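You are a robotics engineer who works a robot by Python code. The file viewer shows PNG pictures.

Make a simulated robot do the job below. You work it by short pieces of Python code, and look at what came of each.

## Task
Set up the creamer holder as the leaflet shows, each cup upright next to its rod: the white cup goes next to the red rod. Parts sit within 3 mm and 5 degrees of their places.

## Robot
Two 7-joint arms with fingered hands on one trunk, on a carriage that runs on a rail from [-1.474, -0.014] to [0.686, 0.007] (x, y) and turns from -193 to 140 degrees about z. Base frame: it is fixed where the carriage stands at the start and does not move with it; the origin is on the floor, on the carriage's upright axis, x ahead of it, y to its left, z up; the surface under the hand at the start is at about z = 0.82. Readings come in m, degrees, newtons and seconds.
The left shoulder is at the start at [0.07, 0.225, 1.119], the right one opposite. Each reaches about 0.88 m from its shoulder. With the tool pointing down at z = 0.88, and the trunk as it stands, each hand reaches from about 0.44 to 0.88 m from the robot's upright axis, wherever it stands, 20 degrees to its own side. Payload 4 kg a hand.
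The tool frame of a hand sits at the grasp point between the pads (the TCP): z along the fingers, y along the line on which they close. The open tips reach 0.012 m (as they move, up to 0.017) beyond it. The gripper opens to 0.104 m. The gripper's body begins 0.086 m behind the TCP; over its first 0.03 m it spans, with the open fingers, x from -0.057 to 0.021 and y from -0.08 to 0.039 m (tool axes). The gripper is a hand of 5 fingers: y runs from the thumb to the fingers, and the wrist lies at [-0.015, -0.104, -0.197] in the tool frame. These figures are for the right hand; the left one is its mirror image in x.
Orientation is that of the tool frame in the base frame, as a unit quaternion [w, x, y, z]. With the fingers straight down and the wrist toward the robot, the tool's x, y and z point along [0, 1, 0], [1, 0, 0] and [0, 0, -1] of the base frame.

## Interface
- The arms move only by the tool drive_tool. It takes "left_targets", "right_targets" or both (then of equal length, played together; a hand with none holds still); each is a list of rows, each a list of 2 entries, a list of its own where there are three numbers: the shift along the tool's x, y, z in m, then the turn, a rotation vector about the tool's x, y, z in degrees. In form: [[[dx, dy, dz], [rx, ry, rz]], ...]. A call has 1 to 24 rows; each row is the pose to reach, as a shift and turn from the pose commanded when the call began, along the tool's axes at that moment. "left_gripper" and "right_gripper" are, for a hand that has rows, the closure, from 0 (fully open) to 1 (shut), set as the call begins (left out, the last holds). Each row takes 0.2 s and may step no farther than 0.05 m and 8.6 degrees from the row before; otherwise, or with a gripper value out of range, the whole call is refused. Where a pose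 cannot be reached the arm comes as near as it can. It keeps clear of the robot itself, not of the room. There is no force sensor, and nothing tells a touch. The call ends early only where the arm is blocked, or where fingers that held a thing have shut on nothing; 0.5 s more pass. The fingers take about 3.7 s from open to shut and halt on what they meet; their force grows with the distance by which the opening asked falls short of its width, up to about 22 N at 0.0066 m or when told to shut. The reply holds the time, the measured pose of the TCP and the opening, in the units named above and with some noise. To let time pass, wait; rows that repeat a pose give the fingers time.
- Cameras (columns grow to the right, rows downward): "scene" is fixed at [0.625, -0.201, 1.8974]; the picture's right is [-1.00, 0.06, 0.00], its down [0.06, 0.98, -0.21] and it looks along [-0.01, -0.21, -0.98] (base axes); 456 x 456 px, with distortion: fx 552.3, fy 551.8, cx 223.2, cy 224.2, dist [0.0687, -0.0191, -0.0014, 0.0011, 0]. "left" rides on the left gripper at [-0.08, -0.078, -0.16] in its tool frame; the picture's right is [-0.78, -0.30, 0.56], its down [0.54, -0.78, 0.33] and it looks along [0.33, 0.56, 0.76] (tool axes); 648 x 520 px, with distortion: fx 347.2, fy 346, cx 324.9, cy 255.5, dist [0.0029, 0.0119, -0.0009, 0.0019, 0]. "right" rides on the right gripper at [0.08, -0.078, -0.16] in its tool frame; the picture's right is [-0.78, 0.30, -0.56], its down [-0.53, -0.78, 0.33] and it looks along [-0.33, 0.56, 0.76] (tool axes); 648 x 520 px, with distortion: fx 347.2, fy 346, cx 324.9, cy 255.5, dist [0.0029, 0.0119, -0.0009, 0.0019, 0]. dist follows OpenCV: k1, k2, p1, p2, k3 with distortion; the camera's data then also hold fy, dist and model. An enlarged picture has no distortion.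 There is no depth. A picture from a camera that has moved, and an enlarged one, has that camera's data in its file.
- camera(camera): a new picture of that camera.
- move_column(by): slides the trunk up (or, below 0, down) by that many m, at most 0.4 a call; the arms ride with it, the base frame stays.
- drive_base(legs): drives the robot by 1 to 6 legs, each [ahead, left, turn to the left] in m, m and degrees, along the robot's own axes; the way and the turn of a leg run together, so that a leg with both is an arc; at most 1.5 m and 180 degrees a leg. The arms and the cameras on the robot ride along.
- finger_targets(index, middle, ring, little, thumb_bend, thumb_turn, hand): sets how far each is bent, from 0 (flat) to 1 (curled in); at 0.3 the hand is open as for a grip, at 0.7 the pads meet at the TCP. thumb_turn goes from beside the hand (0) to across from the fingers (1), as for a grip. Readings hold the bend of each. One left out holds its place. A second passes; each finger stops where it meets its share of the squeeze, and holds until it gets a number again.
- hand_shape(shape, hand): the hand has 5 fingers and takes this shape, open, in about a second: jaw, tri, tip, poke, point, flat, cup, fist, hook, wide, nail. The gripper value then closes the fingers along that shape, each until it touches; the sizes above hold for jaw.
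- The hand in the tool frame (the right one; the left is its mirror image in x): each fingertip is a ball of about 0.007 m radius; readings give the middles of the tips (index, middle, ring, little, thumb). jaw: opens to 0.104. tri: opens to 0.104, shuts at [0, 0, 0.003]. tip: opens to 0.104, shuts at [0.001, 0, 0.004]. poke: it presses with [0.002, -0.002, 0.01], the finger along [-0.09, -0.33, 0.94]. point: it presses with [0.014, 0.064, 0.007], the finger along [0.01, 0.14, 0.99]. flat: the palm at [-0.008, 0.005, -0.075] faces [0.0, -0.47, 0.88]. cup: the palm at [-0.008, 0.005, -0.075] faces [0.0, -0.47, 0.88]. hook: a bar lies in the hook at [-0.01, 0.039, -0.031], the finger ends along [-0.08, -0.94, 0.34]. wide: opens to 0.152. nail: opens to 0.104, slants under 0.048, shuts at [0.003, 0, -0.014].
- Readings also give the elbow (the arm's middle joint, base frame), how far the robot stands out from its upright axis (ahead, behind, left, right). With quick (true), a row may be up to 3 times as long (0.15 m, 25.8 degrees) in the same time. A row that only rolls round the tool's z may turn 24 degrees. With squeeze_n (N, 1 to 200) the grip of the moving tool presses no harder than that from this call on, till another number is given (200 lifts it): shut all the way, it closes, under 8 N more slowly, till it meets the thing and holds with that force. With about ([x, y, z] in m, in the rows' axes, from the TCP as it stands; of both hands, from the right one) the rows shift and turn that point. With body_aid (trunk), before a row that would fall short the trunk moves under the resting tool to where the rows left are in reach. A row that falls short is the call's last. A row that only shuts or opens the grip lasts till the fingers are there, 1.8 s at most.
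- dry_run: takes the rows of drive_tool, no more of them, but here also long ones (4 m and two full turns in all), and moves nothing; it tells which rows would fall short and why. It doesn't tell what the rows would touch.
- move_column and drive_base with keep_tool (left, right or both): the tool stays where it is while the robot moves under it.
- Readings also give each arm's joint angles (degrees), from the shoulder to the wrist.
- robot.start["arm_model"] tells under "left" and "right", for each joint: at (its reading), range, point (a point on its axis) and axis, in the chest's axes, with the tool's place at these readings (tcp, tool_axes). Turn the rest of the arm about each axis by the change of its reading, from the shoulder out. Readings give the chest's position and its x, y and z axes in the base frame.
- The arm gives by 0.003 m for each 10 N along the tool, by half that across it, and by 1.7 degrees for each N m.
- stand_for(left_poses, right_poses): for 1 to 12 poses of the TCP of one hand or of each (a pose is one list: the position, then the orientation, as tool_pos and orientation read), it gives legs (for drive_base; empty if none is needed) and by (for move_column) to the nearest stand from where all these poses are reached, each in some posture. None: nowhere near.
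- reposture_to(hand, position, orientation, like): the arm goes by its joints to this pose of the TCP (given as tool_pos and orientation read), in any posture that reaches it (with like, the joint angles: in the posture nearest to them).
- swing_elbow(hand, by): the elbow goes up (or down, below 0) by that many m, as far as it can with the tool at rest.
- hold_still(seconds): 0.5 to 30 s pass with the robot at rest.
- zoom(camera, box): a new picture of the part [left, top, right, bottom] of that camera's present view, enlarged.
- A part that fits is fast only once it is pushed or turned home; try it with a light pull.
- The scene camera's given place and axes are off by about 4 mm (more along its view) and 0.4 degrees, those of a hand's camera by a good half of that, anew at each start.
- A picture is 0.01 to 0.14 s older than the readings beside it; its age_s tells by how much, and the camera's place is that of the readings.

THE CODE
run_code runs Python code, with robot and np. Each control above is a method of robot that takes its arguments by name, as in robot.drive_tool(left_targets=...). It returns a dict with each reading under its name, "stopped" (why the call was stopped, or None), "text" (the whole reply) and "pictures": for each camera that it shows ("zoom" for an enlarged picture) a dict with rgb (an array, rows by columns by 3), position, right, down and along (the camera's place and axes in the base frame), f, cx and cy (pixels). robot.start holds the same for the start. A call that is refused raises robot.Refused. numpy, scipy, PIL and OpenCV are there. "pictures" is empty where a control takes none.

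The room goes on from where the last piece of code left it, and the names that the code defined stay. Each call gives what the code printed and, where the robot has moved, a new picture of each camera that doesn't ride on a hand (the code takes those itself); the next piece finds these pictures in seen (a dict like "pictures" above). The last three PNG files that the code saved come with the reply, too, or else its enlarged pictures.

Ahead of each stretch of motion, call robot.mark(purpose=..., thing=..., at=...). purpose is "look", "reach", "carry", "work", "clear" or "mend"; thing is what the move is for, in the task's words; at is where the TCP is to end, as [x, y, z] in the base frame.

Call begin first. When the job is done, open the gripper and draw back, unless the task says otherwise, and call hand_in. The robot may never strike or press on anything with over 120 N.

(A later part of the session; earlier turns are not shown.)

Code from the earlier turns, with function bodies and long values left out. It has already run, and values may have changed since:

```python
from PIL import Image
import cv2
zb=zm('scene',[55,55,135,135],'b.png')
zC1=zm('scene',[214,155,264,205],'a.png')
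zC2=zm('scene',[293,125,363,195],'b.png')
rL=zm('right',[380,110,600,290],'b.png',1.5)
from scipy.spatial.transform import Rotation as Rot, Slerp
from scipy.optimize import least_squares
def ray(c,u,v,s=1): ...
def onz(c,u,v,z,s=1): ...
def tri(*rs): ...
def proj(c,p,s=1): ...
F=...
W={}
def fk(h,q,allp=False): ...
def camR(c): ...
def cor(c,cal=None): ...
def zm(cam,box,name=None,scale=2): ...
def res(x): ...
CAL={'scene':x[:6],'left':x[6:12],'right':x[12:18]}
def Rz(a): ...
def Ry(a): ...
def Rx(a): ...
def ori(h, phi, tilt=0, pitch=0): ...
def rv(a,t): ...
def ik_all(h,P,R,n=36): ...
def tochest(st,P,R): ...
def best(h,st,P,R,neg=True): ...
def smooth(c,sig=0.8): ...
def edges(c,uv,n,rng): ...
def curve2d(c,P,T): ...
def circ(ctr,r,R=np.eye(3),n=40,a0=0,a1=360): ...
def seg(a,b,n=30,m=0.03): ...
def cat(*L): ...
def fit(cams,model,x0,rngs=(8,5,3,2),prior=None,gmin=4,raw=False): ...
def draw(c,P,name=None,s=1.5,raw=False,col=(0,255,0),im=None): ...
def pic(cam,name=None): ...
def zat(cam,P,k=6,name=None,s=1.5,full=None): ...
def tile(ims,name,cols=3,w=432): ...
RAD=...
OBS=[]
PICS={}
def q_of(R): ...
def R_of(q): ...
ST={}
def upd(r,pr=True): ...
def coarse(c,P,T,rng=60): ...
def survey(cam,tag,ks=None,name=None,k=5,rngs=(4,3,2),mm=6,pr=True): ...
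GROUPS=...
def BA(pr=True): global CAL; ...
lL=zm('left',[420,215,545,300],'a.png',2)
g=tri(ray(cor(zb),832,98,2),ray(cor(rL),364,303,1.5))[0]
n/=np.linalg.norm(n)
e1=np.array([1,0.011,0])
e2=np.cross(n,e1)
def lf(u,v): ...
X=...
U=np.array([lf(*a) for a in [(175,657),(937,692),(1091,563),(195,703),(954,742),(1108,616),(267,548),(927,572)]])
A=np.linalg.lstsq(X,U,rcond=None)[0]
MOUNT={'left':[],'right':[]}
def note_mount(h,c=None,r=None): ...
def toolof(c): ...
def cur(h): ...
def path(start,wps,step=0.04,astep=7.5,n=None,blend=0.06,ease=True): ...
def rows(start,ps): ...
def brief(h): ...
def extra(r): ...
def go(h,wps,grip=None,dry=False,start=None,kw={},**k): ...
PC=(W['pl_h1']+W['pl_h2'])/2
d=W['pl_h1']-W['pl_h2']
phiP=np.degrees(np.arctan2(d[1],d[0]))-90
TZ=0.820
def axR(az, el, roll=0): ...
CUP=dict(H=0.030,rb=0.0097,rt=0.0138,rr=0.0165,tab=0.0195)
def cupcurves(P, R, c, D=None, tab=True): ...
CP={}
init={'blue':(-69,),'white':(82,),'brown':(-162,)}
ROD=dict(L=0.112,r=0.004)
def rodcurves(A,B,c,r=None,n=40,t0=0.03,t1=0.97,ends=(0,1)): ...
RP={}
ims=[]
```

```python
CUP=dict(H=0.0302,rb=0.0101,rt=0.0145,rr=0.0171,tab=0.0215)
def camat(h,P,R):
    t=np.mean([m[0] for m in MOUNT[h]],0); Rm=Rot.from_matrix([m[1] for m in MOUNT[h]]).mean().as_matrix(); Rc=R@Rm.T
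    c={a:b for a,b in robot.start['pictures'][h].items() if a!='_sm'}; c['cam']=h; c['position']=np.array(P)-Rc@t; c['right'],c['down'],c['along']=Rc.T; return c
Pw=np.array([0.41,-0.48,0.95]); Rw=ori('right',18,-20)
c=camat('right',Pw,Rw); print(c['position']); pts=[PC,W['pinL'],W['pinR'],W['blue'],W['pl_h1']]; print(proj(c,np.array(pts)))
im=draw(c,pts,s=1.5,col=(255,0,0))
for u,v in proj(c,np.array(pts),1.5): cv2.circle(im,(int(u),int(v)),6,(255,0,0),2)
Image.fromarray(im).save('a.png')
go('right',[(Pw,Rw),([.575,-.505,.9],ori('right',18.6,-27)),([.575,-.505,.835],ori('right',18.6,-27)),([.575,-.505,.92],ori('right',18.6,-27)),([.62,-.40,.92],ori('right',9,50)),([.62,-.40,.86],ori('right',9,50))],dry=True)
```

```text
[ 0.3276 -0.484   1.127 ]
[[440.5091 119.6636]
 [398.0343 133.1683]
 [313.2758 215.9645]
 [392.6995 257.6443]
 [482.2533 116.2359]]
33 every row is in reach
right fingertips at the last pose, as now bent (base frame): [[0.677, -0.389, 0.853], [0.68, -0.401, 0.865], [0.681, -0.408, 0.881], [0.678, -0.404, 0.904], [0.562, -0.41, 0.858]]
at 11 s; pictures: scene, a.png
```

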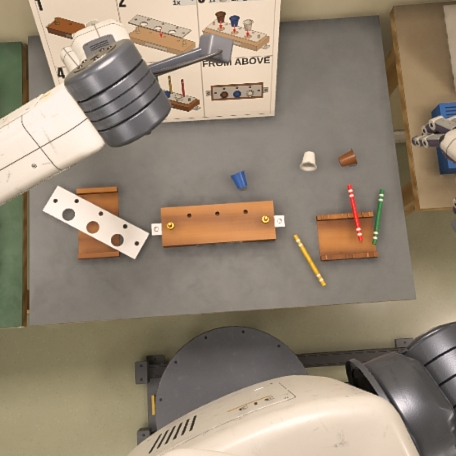

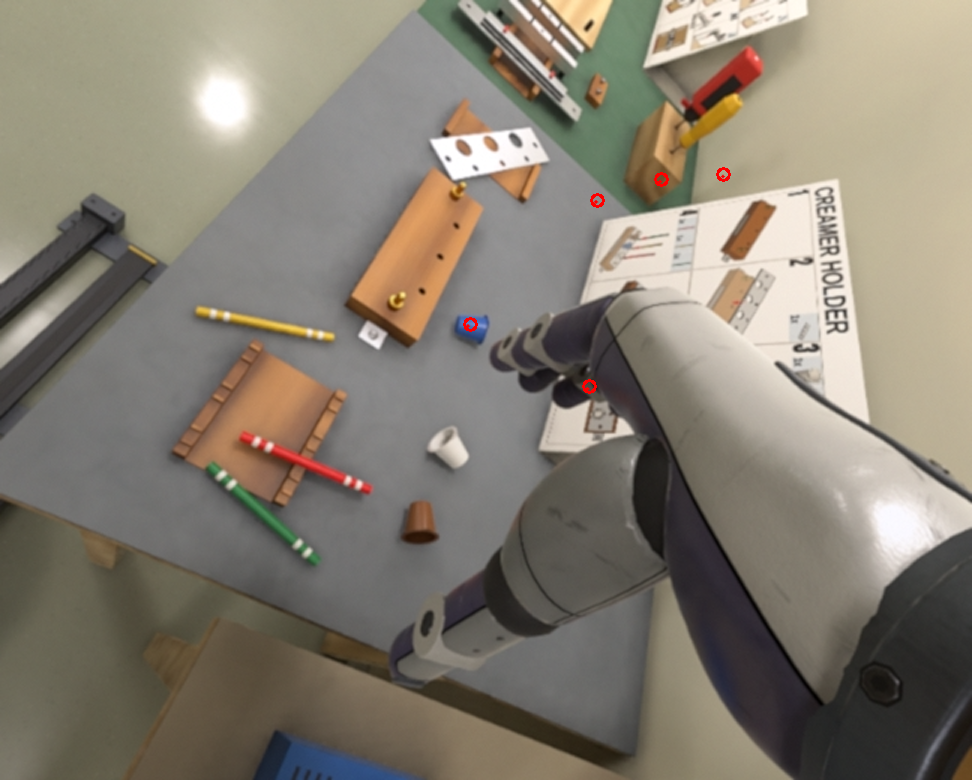

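```python
def go2(wl,wr,gl=None,gr=None,kw={},**k):
    sl,sr=cur('left'),cur('right'); n=max(len(path(sl,wl,**k)),len(path(sr,wr,**k)))
    pl,pr_=path(sl,wl,n=n,**k),path(sr,wr,n=n,**k)
    for i in range(0,n,24):
        a=dict(left_targets=rows(sl,pl[i:i+24]),right_targets=rows(sr,pr_[i:i+24]),**kw)
        if gl is not None and i==0: a['left_gripper']=gl
        if gr is not None and i==0: a['right_gripper']=gr
        r=upd(robot.drive_tool(**a),False); extra(r); sl,sr=pl[min(i+23,n-1)],pr_[min(i+23,n-1)]
        if r['stopped']: break
    for hh in MOUNT: note_mount(hh); brief(hh)
    return r
def cl(g): return float(np.clip(1-g/0.104,0,1))
robot.mark(purpose='reach',thing='plate',at=[float(PC[0]),float(PC[1]),0.825])
upd(robot.hand_shape(shape='nail',hand='left'),False); print(ST['left_fingertips'])
upd(robot.hand_shape(shape='tip',hand='right'),False); print(ST['right_fingertips'])
Rl=ori('left',phiP)
r=go2([([PC[0],PC[1],0.96],Rl),([PC[0],PC[1],0.86],Rl)],[(Pw,Rw)],cl(0.067),cl(0.044))
print(r['text'])
tile([pic('left')['rgb'],pic('right')['rgb']],'a.png',2,648)
```

```text
[[0.0005, 0.0575, 0.0034], [0.0097, -0.0025, -0.0428], [0.0251, -0.0077, -0.0503], [0.0352, -0.0087, -0.0545], [-0.0004, -0.0594, 0.0026]]
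[[0.0006, 0.058, 0.0029], [-0.0094, -0.0042, -0.0423], [-0.0256, -0.0067, -0.0499], [-0.0365, -0.0091, -0.0554], [-0.0005, -0.0584, 0.0015]]
>> left joints allow a turn about the tool's z of: [10.0, -150.0]
>> right joints allow a turn about the tool's z of: [140.0, -110.0]
left t 15.9 P [ 0.8589 -0.428   0.8596] y [-0.5145 -0.8575 -0.0054] z [ 0.0051  0.0032 -1.    ] gap 0.0666 q [52.9, 39.5, -93.8, 91.7, 46.9, -29.2, 17.2] chest z 1.3691 stopped None
right t 15.9 P [ 0.413  -0.4786  0.9495] y [0.9508 0.3097 0.0034] z [-0.1024  0.3245 -0.9403] gap 0.0424 q [13.9, 45.1, -12.4, 84.4, 86.5, -102.1, -71.4] chest z 1.3691 stopped None
time_s: 15.9
left_tool_pos: [0.8599, -0.4282, 0.8594]
left_orientation: [-0.003, 0.964, -0.267, 0.002]
left_finger_gap: 0.0666
left_shape: nail
left_bend: [0.45, 0.93, 0.95, 0.96, 0.41, 1.0]
left_fingertips: [[-0.0002, 0.0408, 0.0011], [0.0087, -0.004, -0.0459], [0.025, -0.0062, -0.055], [0.037, -0.0088, -0.0608], [0.0008, -0.0409, 0.0003]]
left_joint angles: [52.9, 39.5, -93.8, 91.7, 46.9, -29.2, 17.2]
left_elbow: [1.0964, -0.1188, 1.2012]
right_tool_pos: [0.4116, -0.478, 0.9486]
right_orientation: [-0.139, 0.579, 0.797, 0.101]
right_finger_gap: 0.0424
right_shape: tip
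right_bend: [0.52, 0.93, 0.95, 0.96, 0.54, 1.0]
right_fingertips: [[-0.0005, 0.0295, 0.0047], [-0.0093, -0.0041, -0.0465], [-0.0247, -0.0078, -0.0552], [-0.0359, -0.0081, -0.0624], [0.001, -0.0294, 0.0027]]
right_joint angles: [13.9, 45.1, -12.4, 84.4, 86.5, -102.1, -71.4]
right_elbow: [0.2147, -0.2933, 1.141]
left joints allow a turn about the tool's z of: [10.0, -150.0]
right joints allow a turn about the tool's z of: [140.0, -110.0]
trunk travel left (down, up): [-0.864, 0.076]
robot x, y, heading: [0.5987, 0.0071, -69.5]
stands out: [0.561, 0.895, 0.495, 2.198]
chest position: [0.5964, 0.0062, 1.3691]
chest axes: [[0.3478, -0.9376, 0.0002], [0.9376, 0.3478, 0.0], [0.0, 0.0002, 1.0]]
at 16 s; pictures: scene, a.png
```

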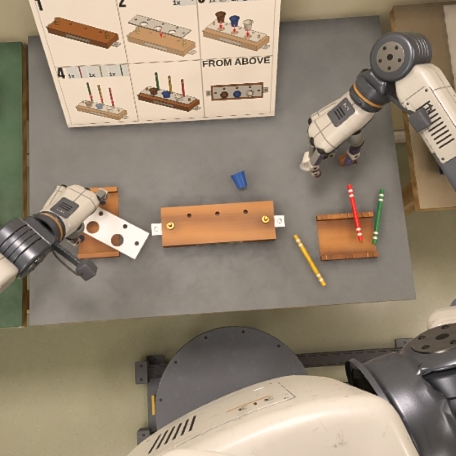

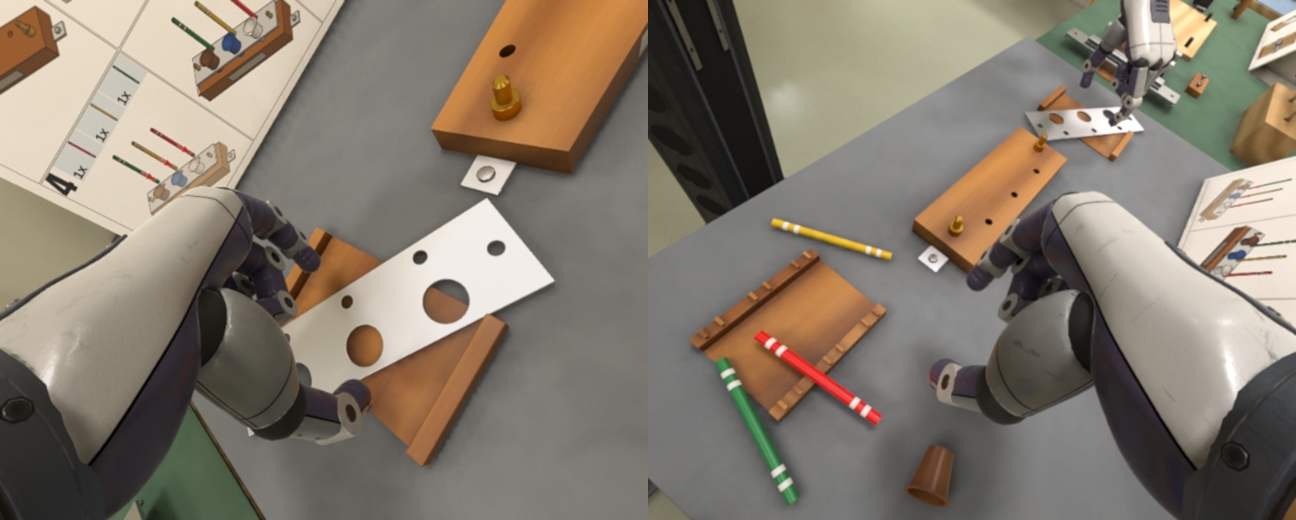

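```python
brief('left')
survey('left','l3',k=3); survey('right','r3',k=6)
BA(pr=['pl_h1','pl_h2','h1','h2','h3','pinL','pinR','rackfl'])
P,R=cur('left'); tips=np.array(ST['left_fingertips'])@R.T+P; print(tips)
def ball(c,p,r=0.007):
    v=p-cor(c)['position']; v/=np.linalg.norm(v); a=np.cross(v,[0.3,0.2,1]);a/=np.linalg.norm(a); return circ(p,r,np.stack([a,np.cross(v,a),v],1),24)[0]
c=zat('right',P,6); draw(c,np.concatenate([ball(c,tips[0]),ball(c,tips[4])]),'a.png',s=2)
c=zat('left',tips[0],5); i1=draw(c,ball(c,tips[0]),s=1)
c=zat('left',tips[4],5); i2=draw(c,ball(c,tips[4]),s=1); tile([i1,i2],'b.png',2,648)
```

```text
left t 15.9 P [ 0.8589 -0.428   0.8596] y [-0.5145 -0.8575 -0.0054] z [ 0.0051  0.0032 -1.    ] gap 0.0666 q [52.9, 39.5, -93.8, 91.7, 46.9, -29.2, 17.2] chest z 1.3691 stopped None
l3 h1 [ 0.6741 -0.4307  0.0043] [-1.51 -1.34] 0.05 1.0 True
l3 pl_h1 [ 0.9325 -0.4772  0.0046] [-7.01  0.46] 0.0 0.0 False
l3 pl_h2 [ 0.7808 -0.3836  0.0046] [-0.66 -0.89] 0.08 1.0 True
l3 pl_r1 [ 0.8976 -0.4761  0.0046] [-0.31 -1.28] 0.12 0.425 False
l3 pl_r2 [ 0.8502 -0.4476  0.0046] [-0.49 -1.18] 0.08 1.0 True
l3 pl_r3 [ 0.8029 -0.4191  0.0046] [-0.6 -1. ] 0.07 1.0 True
l3 pl_k1 [ 0.9134 -0.4494  0.0125] [-0.5  -1.13] 0.14 0.425 False
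l3 pl_k2 [ 0.8663 -0.4209  0.0127] [-0.44 -1.02] 0.12 1.0 True
l3 pl_k3 [ 0.8189 -0.3924  0.0128] [-0.59 -0.9 ] 0.11 1.0 True
r3 h1 [ 0.6793 -0.4289  0.0043] [3.64 0.47] 0.04 1.0 True
r3 h2 [ 0.6237 -0.4294  0.0042] [3.18 0.5 ] 0.03 1.0 True
r3 h3 [ 0.5682 -0.43    0.0043] [2.7  0.49] 0.04 1.0 True
r3 pl_h1 [ 0.9458 -0.4777  0.0044] [6.29 0.03] 0.19 0.825 False
r3 pl_h2 [ 0.7863 -0.3819  0.0043] [4.76 0.78] 0.08 1.0 True
r3 pl_r1 [ 0.9036 -0.4747  0.0045] [5.69 0.12] 0.21 1.0 True
r3 pl_r2 [ 0.8558 -0.4461  0.0046] [5.12 0.35] 0.11 1.0 True
r3 pl_r3 [ 0.8082 -0.4175  0.0045] [4.71 0.55] 0.17 1.0 True
r3 pl_k1 [ 0.9201 -0.4478  0.0126] [6.18 0.45] 0.12 0.775 False
r3 pl_k2 [ 0.8723 -0.4194  0.0128] [5.6  0.44] 0.15 1.0 True
r3 pl_k3 [ 0.8247 -0.3908  0.0127] [5.18 0.67] 0.23 1.0 True
scene [-0.07    2.7862  2.4029] [-0.6246  0.1901  0.0033] sd [2.  2.9 1.4]
left [0.5259 0.6206 4.7333] [ 0.0621 -0.0971  0.0206] sd [0.8 0.5 1. ]
right [1.4848 0.7586 2.0299] [ 0.0759 -0.0924  0.0058] sd [0.6 0.8 0.9]
l0 rms 0.17 [ 0.23 -0.14  0.17]; l2 rms 0.04 [ 0.02  0.12 -0.06]; l3 rms 0.05 [ 0.13  0.05 -0.13]; r0 rms 0.14 [0.44 0.4  0.87]; r1 rms 0.02 [-0.28 -0.21  0.08]; r2 rms 0.03 [-0.05 -0.33  0.06]; r3 rms 0.07 [-0.51  0.1  -1.26]; s0 rms 0.17 [ 0.    0.01 -0.01]; 
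h1 [ 0.675  -0.4293  0.8414] [0.3 0.3 1.2]
h2 [ 0.62   -0.4299  0.8413] [0.3 0.3 1.2]
h3 [ 0.565  -0.4304  0.8413] [0.3 0.3 1.2]
pinL [ 0.712  -0.4098  0.8635] [0.4 0.4 1.3]
pinR [ 0.5275 -0.4116  0.8635] [0.4 0.4 1.3]
pl_h1 [ 0.9384 -0.4777  0.8247] [0.4 0.4 1.2]
pl_h2 [ 0.7808 -0.3828  0.8247] [0.3 0.3 1.2]
rackfl [ 0.8159 -0.4884  0.822 ] [0.5 0.5 1.3]
[[ 0.8378 -0.4629  0.8583]
 [ 0.8682 -0.4292  0.9056]
 [ 0.8833 -0.4357  0.9147]
 [ 0.8949 -0.4397  0.9206]
 [ 0.8806 -0.3934  0.8596]]
at 16 s; pictures: a.png, b.png
```

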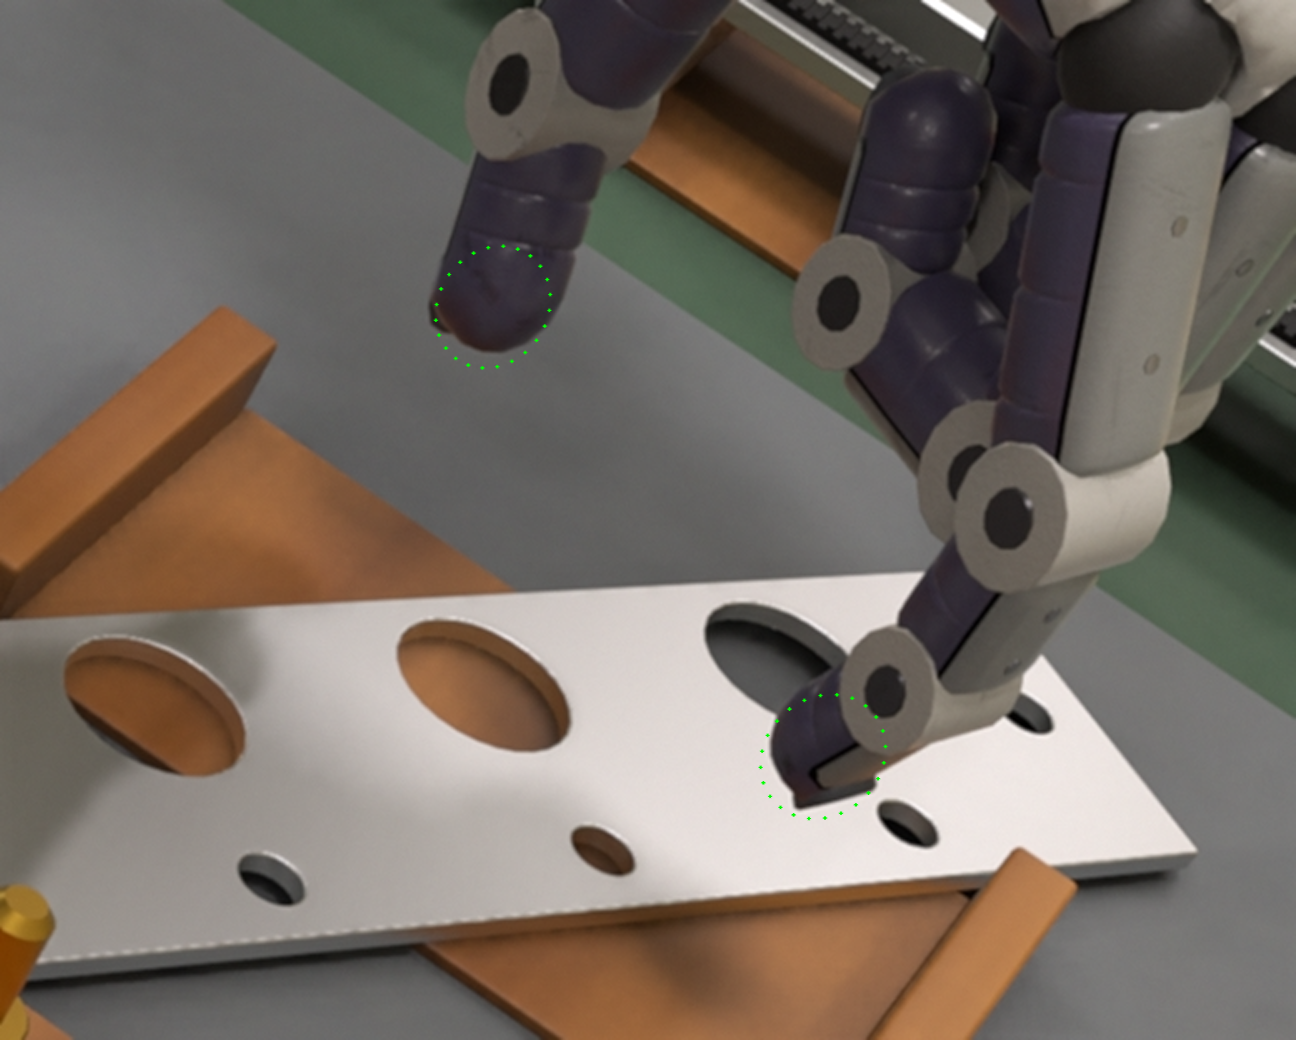

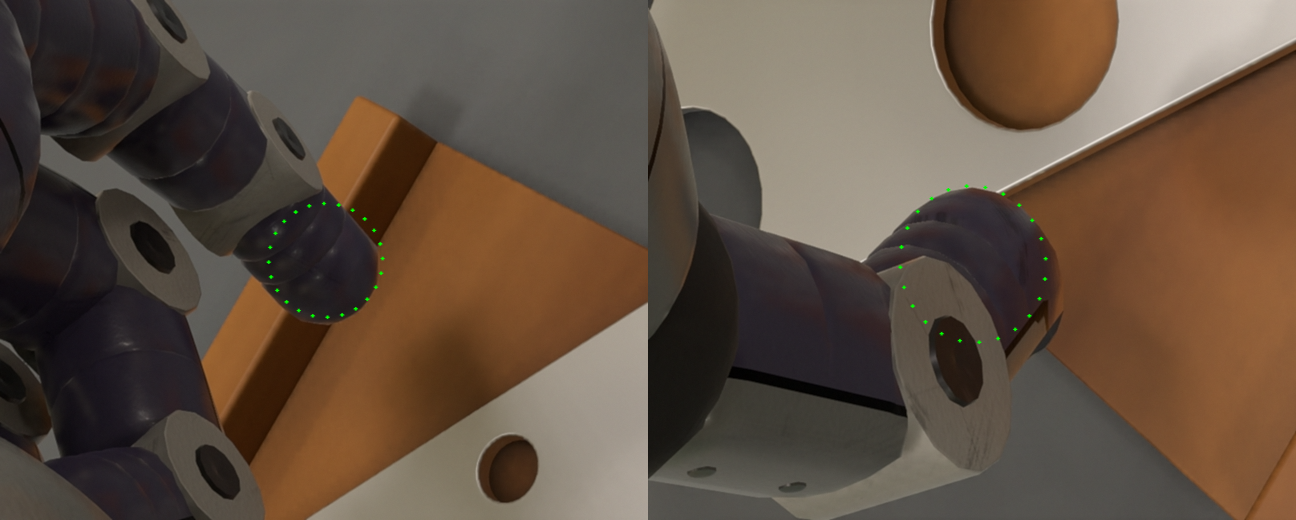

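```python
PC=(W['pl_h1']+W['pl_h2'])/2; print(PC)
r=go('left',[([PC[0],PC[1],0.834],Rl)],grip=cl(0.058),step=0.008)
print(ST['left_fingertips'],ST['left_bend'])
def tipsw(h):
    P,R=cur(h); return np.array(ST[h+'_fingertips'])@R.T+P
def showtips(h,o,k=4):
    P,R=cur(h); tips=tipsw(h); print(tips[[0,4]])
    c=zat(o,(tips[0]+tips[4])/2,6); draw(c,np.concatenate([ball(c,tips[0]),ball(c,tips[4],.008)]),'a.png',s=2)
    c=zat(h,tips[0],k); i1=draw(c,ball(c,tips[0]),s=1)
    c=zat(h,tips[4],k); i2=draw(c,ball(c,tips[4],.008),s=1); tile([i1,i2],'b.png',2,648)
showtips('left','right')
survey('left','l4',ks=['h1','pl_h2','pl_r2','pl_r3','pl_k3'],k=3);
```

```text
[ 0.8596 -0.4302  0.8247]
>> left joints allow a turn about the tool's z of: [10.0, -180.0]
left t 17.4 P [ 0.8599 -0.4314  0.8346] y [-0.5124 -0.8587  0.0071] z [-0.0054 -0.0051 -1.    ] gap 0.0579 q [51.0, 37.5, -94.4, 86.8, 47.1, -25.3, 15.5] chest z 1.369 stopped None
[[0.0002, 0.0357, -0.0057], [0.0083, -0.0042, -0.0458], [0.025, -0.0062, -0.055], [0.0363, -0.0075, -0.0621], [0.0006, -0.0374, -0.0071]] [0.52, 0.93, 0.95, 0.96, 0.38, 1.0]
[[ 0.8418 -0.4621  0.8405]
 [ 0.8796 -0.3995  0.8414]]
l4 h1 [ 0.6742 -0.4313  0.0043] [-0.85 -2.  ] 0.05 1.0 True
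l4 pl_h2 [ 0.7806 -0.384   0.0046] [-0.17 -1.26] 0.11 1.0 True
l4 pl_r2 [ 0.8499 -0.4478  0.0045] [ 0.1 -1.3] 0.09 1.0 True
l4 pl_r3 [ 0.8026 -0.4194  0.0046] [-0.05 -1.31] 0.07 1.0 True
l4 pl_k3 [ 0.8186 -0.3927  0.0128] [-0.11 -1.16] 0.11 1.0 True
at 17 s; pictures: scene, a.png, b.png
```

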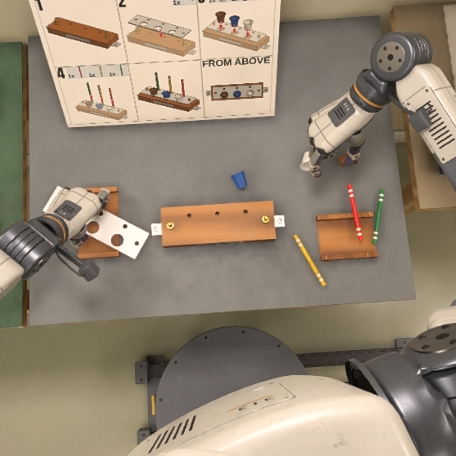

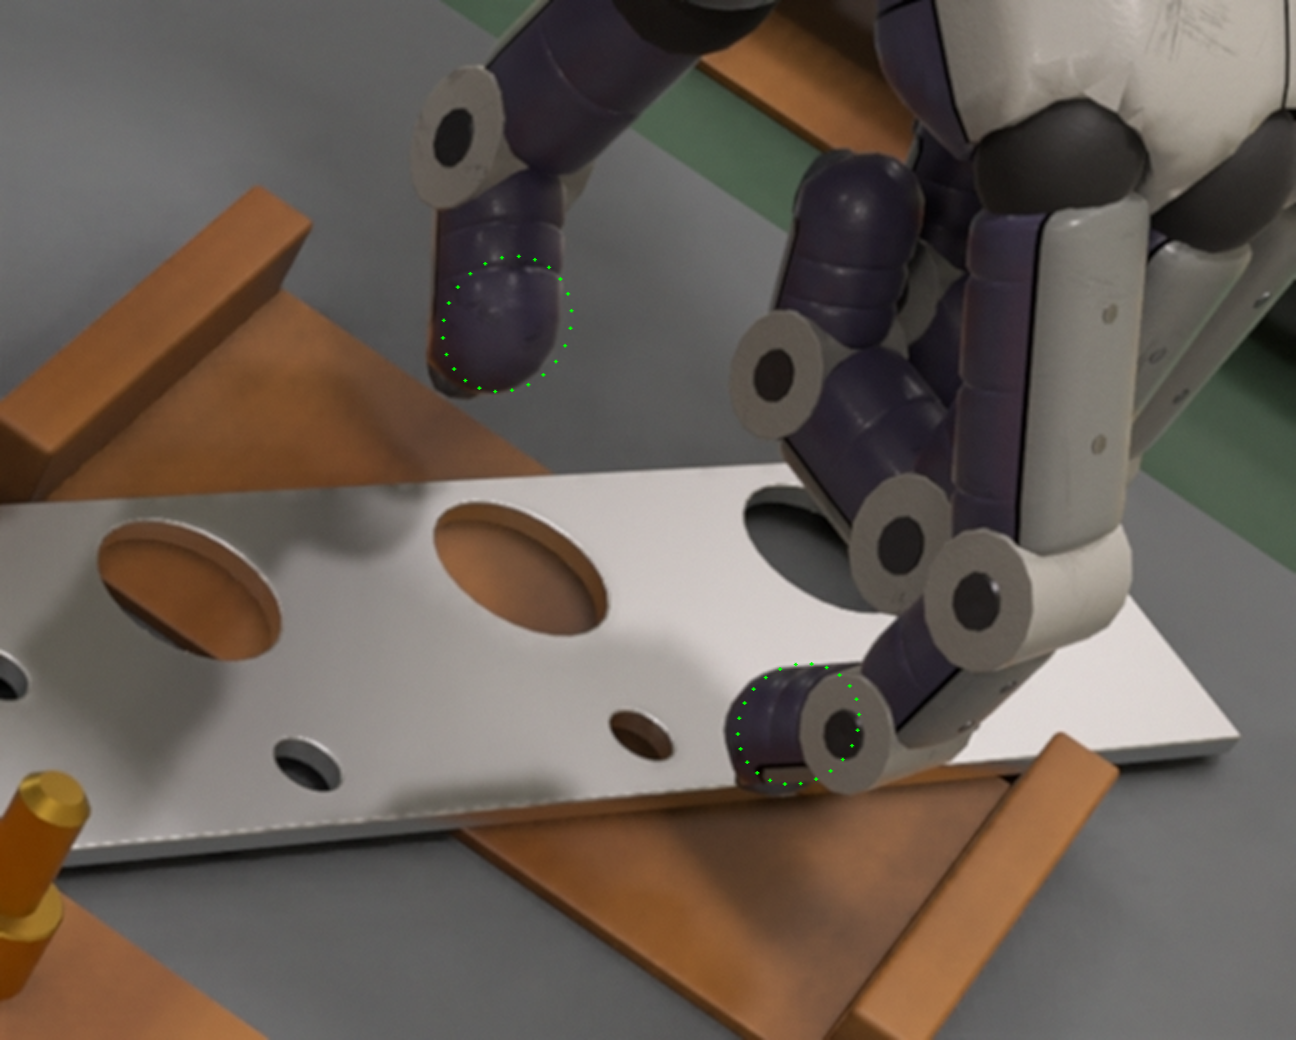

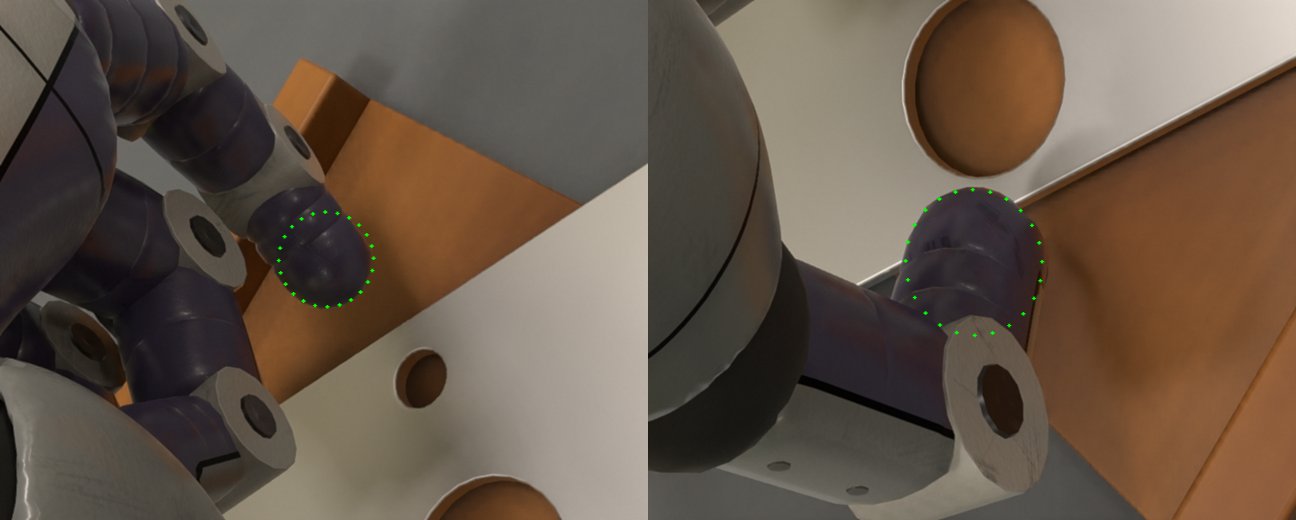

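```python
survey('right','r4',ks=['h1','h2','h3','pl_h2','pl_r3','pl_k3'],k=6)
for t in ['r3','r4','l3','l4']:
    c=[o[2] for o in OBS if o[0]==t][0]; print(t,c['position'],c['along'],c['right'])
print(ST['left_tool_pos'],ST['left_orientation'],ST['right_tool_pos'],ST['right_joint angles'])
for h in MOUNT: print(np.array([(-m[1].T@m[0]) for m in MOUNT[h]])); print(np.array([Rot.from_matrix(MOUNT[h][0][1].T@m[1]).as_rotvec(degrees=True) for m in MOUNT[h]]))
def pnp(tag):
    ob=[o for o in OBS if o[0]==tag]; cam=ob[0][2]['cam']
    def r(x):
        cal={cam:CAL[cam]+x}; return np.concatenate([(proj(cor(o[2],cal),W[o[1]])[0]-o[3])/o[2]['f']*np.linalg.norm(W[o[1]]-o[2]['position'])/1e-4 for o in ob]+[x[:3]/0.002,x[3:]/0.01])
    s=least_squares(r,np.zeros(6)); R=camR(ob[0][2]); print(tag,R@s.x[:3]*1000,np.degrees(R@s.x[3:]),np.abs(s.fun[:-6]).max()); return s.x
for t in ['r3','r4','l3','l4']: pnp(t)
```

```text
r4 h1 [ 0.6736 -0.4294  0.0042] [-1.41 -0.04] 0.05 1.0 True
r4 h2 [ 0.6188 -0.4299  0.0042] [-1.23 -0.05] 0.07 1.0 True
r4 h3 [ 0.5639 -0.4305  0.0042] [-1.12 -0.06] 0.05 1.0 True
r4 pl_h2 [ 0.7789 -0.3829  0.0043] [-1.88 -0.15] 0.17 1.0 True
r4 pl_r3 [ 0.8006 -0.4182  0.0045] [-2.09 -0.1 ] 0.2 1.0 True
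r4 pl_k3 [ 0.8167 -0.3918  0.0125] [-2.02 -0.2 ] 0.3 1.0 True
r3 [ 0.3304 -0.4831  1.1265] [ 0.5488  0.1204 -0.8273] [ 0.5649 -0.7829  0.2607]
r4 [ 0.3291 -0.4823  1.1261] [ 0.5472  0.1167 -0.8289] [ 0.5639 -0.7832  0.262 ]
l3 [ 0.8298 -0.318   1.0201] [ 0.0032 -0.6463 -0.763 ] [-0.5103  0.6551 -0.5572]
l4 [ 0.832  -0.3205  0.9943] [-0.0027 -0.6527 -0.7576] [-0.5182  0.6488 -0.5572]
[0.8603, -0.4302, 0.835] [0.003, 0.964, -0.267, -0.002] [0.4115, -0.4782, 0.9487] [13.7, 45.1, -12.3, 84.6, 86.5, -102.0, -71.3]
[[-0.0815 -0.0804 -0.1598]
 [-0.0797 -0.0802 -0.1607]
 [-0.0821 -0.0801 -0.1603]
 [-0.0811 -0.0784 -0.1597]]
[[ 0.      0.      0.    ]
 [-0.1032  0.0943  0.0894]
 [ 0.0763  0.0029  0.0454]
 [ 0.0126  0.0149  0.2273]]
[[ 0.081  -0.0785 -0.1586]
 [ 0.0809 -0.0807 -0.1593]
 [ 0.0793 -0.0788 -0.1605]
 [ 0.08   -0.08   -0.1596]]
[[ 0.      0.      0.    ]
 [ 0.0404 -0.0775  0.1975]
 [ 0.2706 -0.1941  0.2502]
 [ 0.2194 -0.1376  0.1899]]
r3 [-0.7791  0.4788  0.2559] [-0.1568  0.1014  0.0411] 0.7381034521429164
r4 [ 0.3342  0.2754 -0.1901] [-0.054  -0.1146 -0.0041] 0.5572714863039756
l3 [-0.1678 -0.6067  0.4039] [ 0.2174 -0.0933 -0.0084] 0.35464068258966874
l4 [-0.2965  0.206   0.1803] [ 0.2865 -0.1881 -0.1487] 0.3503329854268557
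at 17 s; pictures: 224_zoom.png, 225_zoom.png, 226_zoom.png
```

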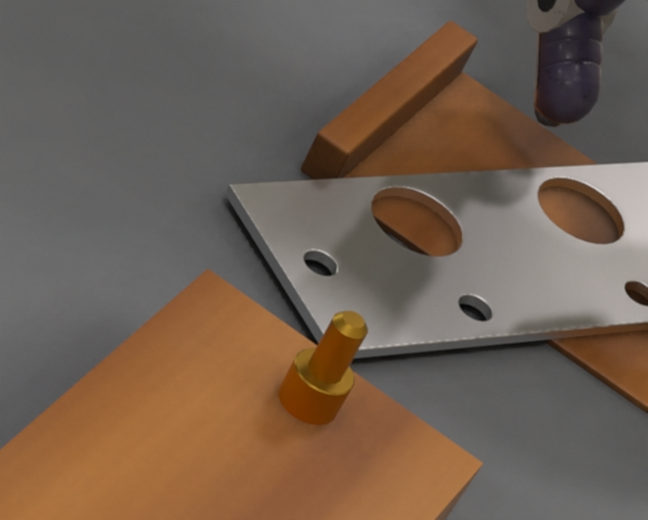

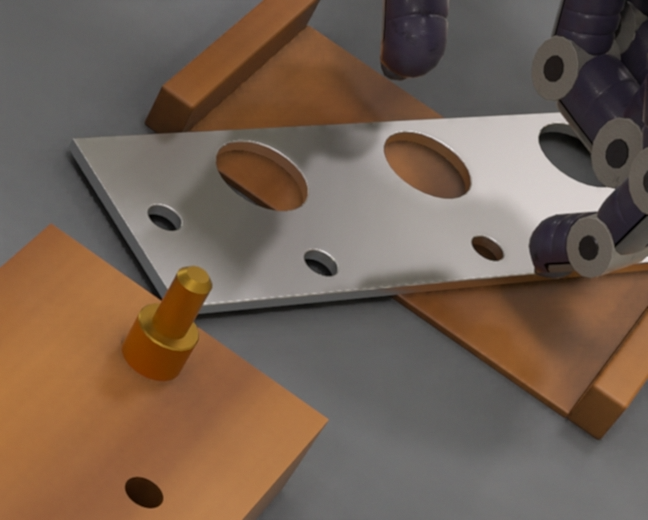

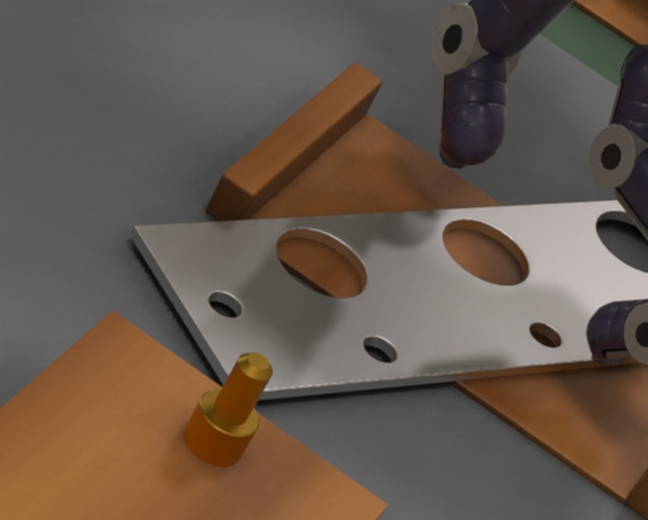

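```python
VIEW={}
def vkey(c): return (c['cam'],)+tuple(np.round(c['position'],5))+tuple(np.round(c['along'],5))
def cor(c,cal=None,only_view=False):
    x=(0 if only_view else (cal or CAL)[c['cam']])+VIEW.get(vkey(c),np.zeros(6)); R=camR(c); R2=R@Rot.from_rotvec(x[3:]).as_matrix()
    d=dict(c); d['position']=np.array(c['position'])+R@x[:3]; d['right'],d['down'],d['along']=R2.T
    return d
def cur(h): return toolof(cor(pic(h),only_view=True))
def BA(pr=True):
    global CAL
    ob=[(t,k,c,uv,0.0001) for t,k,c,uv in OBS]
    for k,v in F.items():
        if k in RAD: continue
        for c,u,v_,s in v: ob.append((c['cam'][0]+'0',k,{a:b for a,b in c.items() if a not in('rgb','_sm')},(np.array([u,v_])+.5)/s-.5,0.0004))
    keys=sorted({o[1] for o in ob}); tags=sorted({vkey(o[2]) for o in ob}); cams=['scene','left','right']
    ki=np.array([keys.index(o[1]) for o in ob]); ti=np.array([tags.index(vkey(o[2])) for o in ob]); ci=np.array([cams.index(o[2]['cam']) for o in ob])
    Rs=np.array([camR(o[2]) for o in ob]); Ps=np.array([o[2]['position'] for o in ob]); sg=np.array([o[4] for o in ob])
    xy=np.array([[(o[3][0]-o[2]['cx'])/o[2]['f'],(o[3][1]-o[2]['cy'])/o[2].get('fy',o[2]['f'])] for o in ob]); nk=len(keys)
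    sv=np.array([[1e-5]*6 if t[0]=='scene' else [.0005]*3+[np.radians(.13)]*3 for t in tags])
    def res(x,raw=False):
        cal=x[:18].reshape(3,6); P=x[18:18+3*nk].reshape(-1,3); dt=x[18+3*nk:].reshape(-1,6); y=cal[ci]+dt[ti]
        q=np.einsum('nji,nj->ni',Rs,P[ki]-Ps)-y[:,:3]
        q=np.einsum('nji,nj->ni',Rot.from_rotvec(y[:,3:]).as_matrix(),q)
        e=(q[:,:2]-xy*q[:,2:])
        if raw: return e
        r=[(e/sg[:,None]).ravel(),(dt/sv).ravel(),cal[0,:3]/[.004,.004,.007],cal[0,3:]/np.radians(.4),(cal[1:,:3]/[.002,.002,.003]).ravel(),cal[1:,3:].ravel()/np.radians(.22)]
        for g in GROUPS:
            z=np.array([P[keys.index(k),2] for k in g if k in keys]); r.append((z-z.mean())/0.0001)
        return np.concatenate(r)
    x0=np.concatenate([CAL[c] for c in cams]+[W[k] for k in keys]+[VIEW.get(t,np.zeros(6)) for t in tags])
    s=least_squares(res,x0,loss='soft_l1',f_scale=3,x_scale=1e-3); x=s.x
    sd=np.sqrt(np.diag(np.linalg.pinv(s.jac.T@s.jac)))
    CAL={c:x[6*i:6*i+6] for i,c in enumerate(cams)}
    for i,c in enumerate(cams): print(c,CAL[c][:3]*1000,np.degrees(CAL[c][3:]),'sd',np.round(sd[6*i:6*i+3]*1000,1))
    e=res(x,True); dt=x[18+3*nk:].reshape(-1,6)
    for i,t in enumerate(tags):
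        VIEW[t]=dt[i]; print([o[0] for o,j in zip(ob,ti) if j==i][0],'rms',round(float(np.sqrt((e[ti==i]**2).mean()))*1000,2),np.round(dt[i,:3]*1000,2),np.round(np.degrees(dt[i,3:]),2))
    for i,k in enumerate(keys):
        W[k]=x[18+3*i:21+3*i]
        if pr is True or (pr and k in pr): print(k,W[k],np.round(sd[18+3*i:21+3*i]*1000,1))
BA(pr=['pl_h1','pl_h2','h1','h2','h3','pinL','pinR','rackfl','yel_a'])
PC=(W['pl_h1']+W['pl_h2'])/2; print(PC); brief('left')
print((tipsw('left')[[0,4]]-PC)@Rl)
showtips('left','right')
```

```text
scene [0.9714 3.7448 1.1717] [-0.5746  0.1402  0.0036] sd [2.  2.8 1.8]
left [0.3721 0.3536 3.3556] [ 0.041  -0.1043  0.0774] sd [1.  0.7 1.2]
right [ 1.0942 -1.1005  0.3027] [-0.055   0.0214 -0.1119] sd [0.9 1.  1.2]
l0 rms 0.17 [-0.07 -0.01 -0.09] [ 0.05 -0.07 -0.05]
l2 rms 0.02 [0.   0.03 0.26] [ 0.01 -0.02 -0.01]
l3 rms 0.03 [-0.21 -0.11  0.07] [-0.01 -0.03 -0.03]
l4 rms 0.02 [ 0.31  0.12 -0.15] [-0.03  0.09  0.12]
r0 rms 0.14 [ 0.33 -0.38 -0.18] [ 0.06 -0.01  0.03]
r4 rms 0.02 [ 0.16 -0.18  0.09] [ 0.03  0.03 -0.  ]
r3 rms 0.03 [-0.46  0.41 -0.17] [-0.12 -0.06 -0.04]
r2 rms 0.0 [ 0.07 -0.03  0.05] [0.01 0.05 0.02]
r1 rms 0.02 [-0.03  0.12  0.22] [-0.01 -0.   -0.05]
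s0 rms 0.17 [0. 0. 0.] [-0.  0.  0.]
h1 [ 0.675  -0.429   0.8429] [0.5 0.6 1.4]
h2 [ 0.6199 -0.4296  0.8428] [0.5 0.6 1.5]
h3 [ 0.5649 -0.4301  0.8428] [0.4 0.6 1.5]
pinL [ 0.7118 -0.4094  0.865 ] [0.6 0.6 1.5]
pinR [ 0.5275 -0.4113  0.8649] [0.5 0.7 1.5]
pl_h1 [ 0.9384 -0.4774  0.8259] [0.7 0.8 1.5]
pl_h2 [ 0.7807 -0.3825  0.8259] [0.5 0.6 1.5]
rackfl [ 0.8158 -0.4881  0.8234] [0.8 0.7 1.6]
yel_a [ 0.47   -0.3811  0.8245] [0.6 0.7 1.6]
[ 0.8596 -0.43    0.8259]
left t 17.4 P [ 0.8598 -0.4308  0.8343] y [-0.514  -0.8578  0.0051] z [-0.0042 -0.0035 -1.    ] gap 0.0579 q [51.0, 37.5, -94.4, 86.8, 47.1, -25.3, 15.5] chest z 1.369 stopped None
[[ 0.0009  0.0363 -0.0143]
 [ 0.0012 -0.0368 -0.0153]]
[[ 0.8417 -0.4615  0.8402]
 [ 0.8796 -0.399   0.8413]]
at 17 s; pictures: a.png, b.png
```

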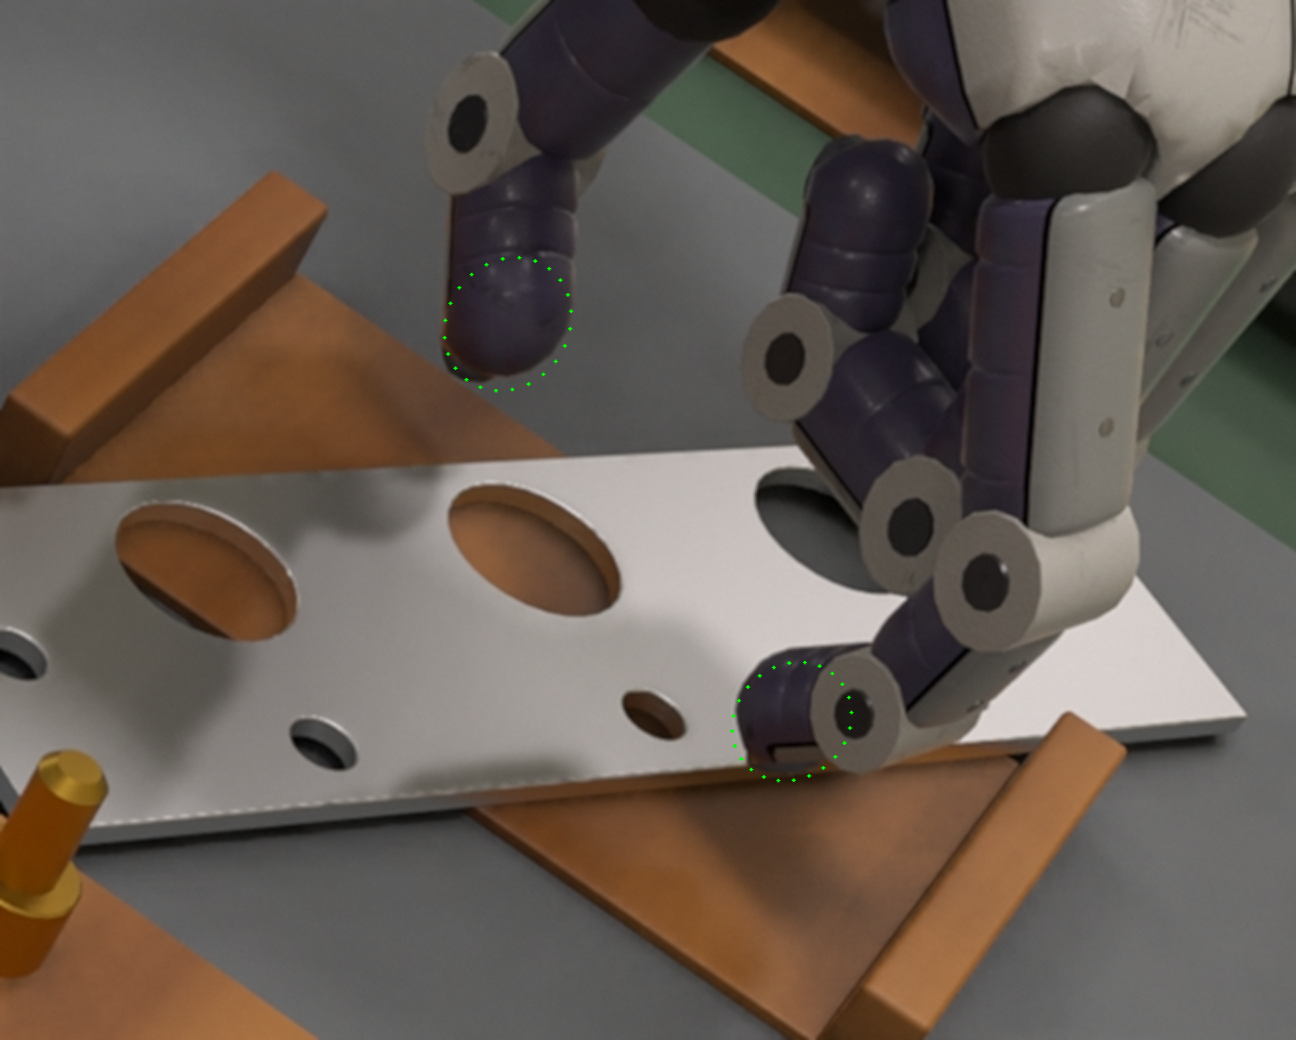

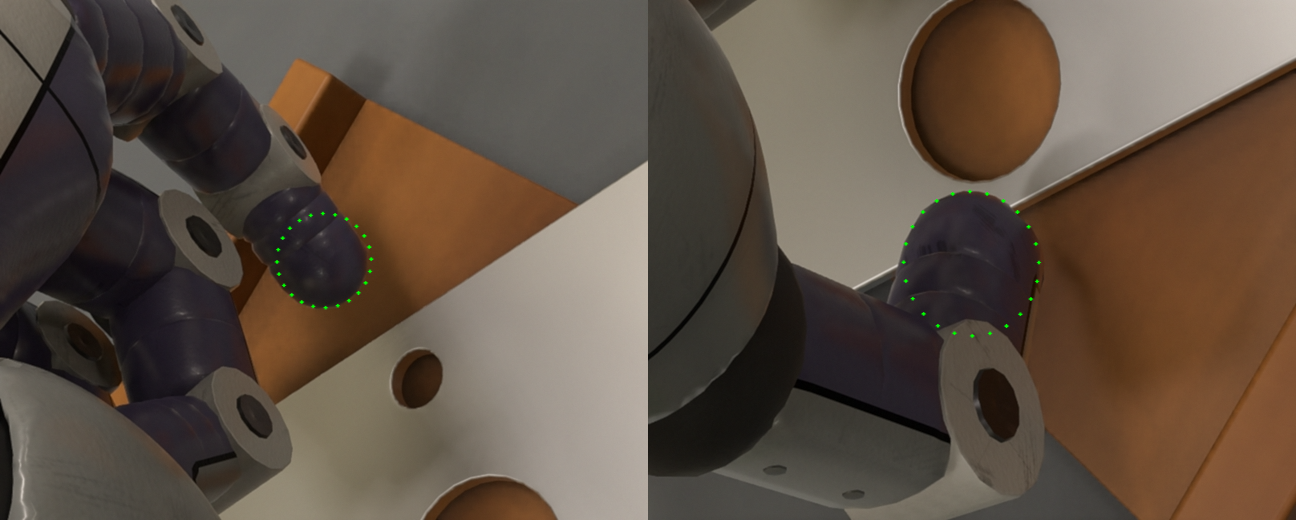

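```python
def rel(h,ds,grip=None,rot=None,pr=True,**kw):
    # ds: world shifts (cumulative), rot: world rotvecs in degrees (cumulative)
    P,R=cur(h); rot=rot if rot is not None else np.zeros((len(ds),3))
    a={h+'_targets':[[[float(v) for v in R.T@np.array(d)],[float(v) for v in R.T@np.array(w)]] for d,w in zip(ds,rot)],**kw}
    if grip is not None: a[h+'_gripper']=grip
    r=upd(robot.drive_tool(**a),False)
    for hh in MOUNT: note_mount(hh)
    if pr: extra(r); brief(h); print('tips',[ST[h+'_fingertips'][i] for i in (0,1,4)])
    return r
def extra(r):
    for l in r['text'].split('\n'):
        if l.split(':')[0] not in robot.start and 'joints allow' not in l: print('>>',l)
robot.mark(purpose='reach',thing='plate',at=[float(PC[0]),float(PC[1]),0.82])
dx=-0.0005*Rl[:,0]
rel('left',[dx+[0,0,-z] for z in (0.005,0.009,0.012,0.0135)])
rel('left',[[0,0,-0.002],[0,0,-0.002],[0,0,-0.002]],grip=1,squeeze_n=6)
showtips('left','right')
```

```text
left t 18.5 P [ 0.8589 -0.4306  0.8234] y [-0.5133 -0.8582  0.0065] z [-0.0053 -0.0044 -1.    ] gap 0.0576 q [50.1, 36.5, -94.6, 84.7, 47.1, -23.9, 14.9] chest z 1.3681 stopped None
tips [[0.0002, 0.0357, -0.0057], [0.0083, -0.0042, -0.0458], [0.0008, -0.0367, -0.0079]]
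left t 19.6 P [ 0.8586 -0.4311  0.8202] y [-0.513  -0.8584  0.0064] z [-0.005  -0.0045 -1.    ] gap 0.0522 q [49.9, 36.1, -94.6, 84.0, 47.1, -23.6, 14.9] chest z 1.3688 stopped None
tips [[-0.0006, 0.0322, -0.011], [0.0094, -0.0036, -0.0516], [-0.0016, -0.0328, -0.0113]]
[[ 0.8416 -0.4583  0.8314]
 [ 0.8741 -0.402   0.8313]]
at 20 s; pictures: scene, a.png, b.png
```

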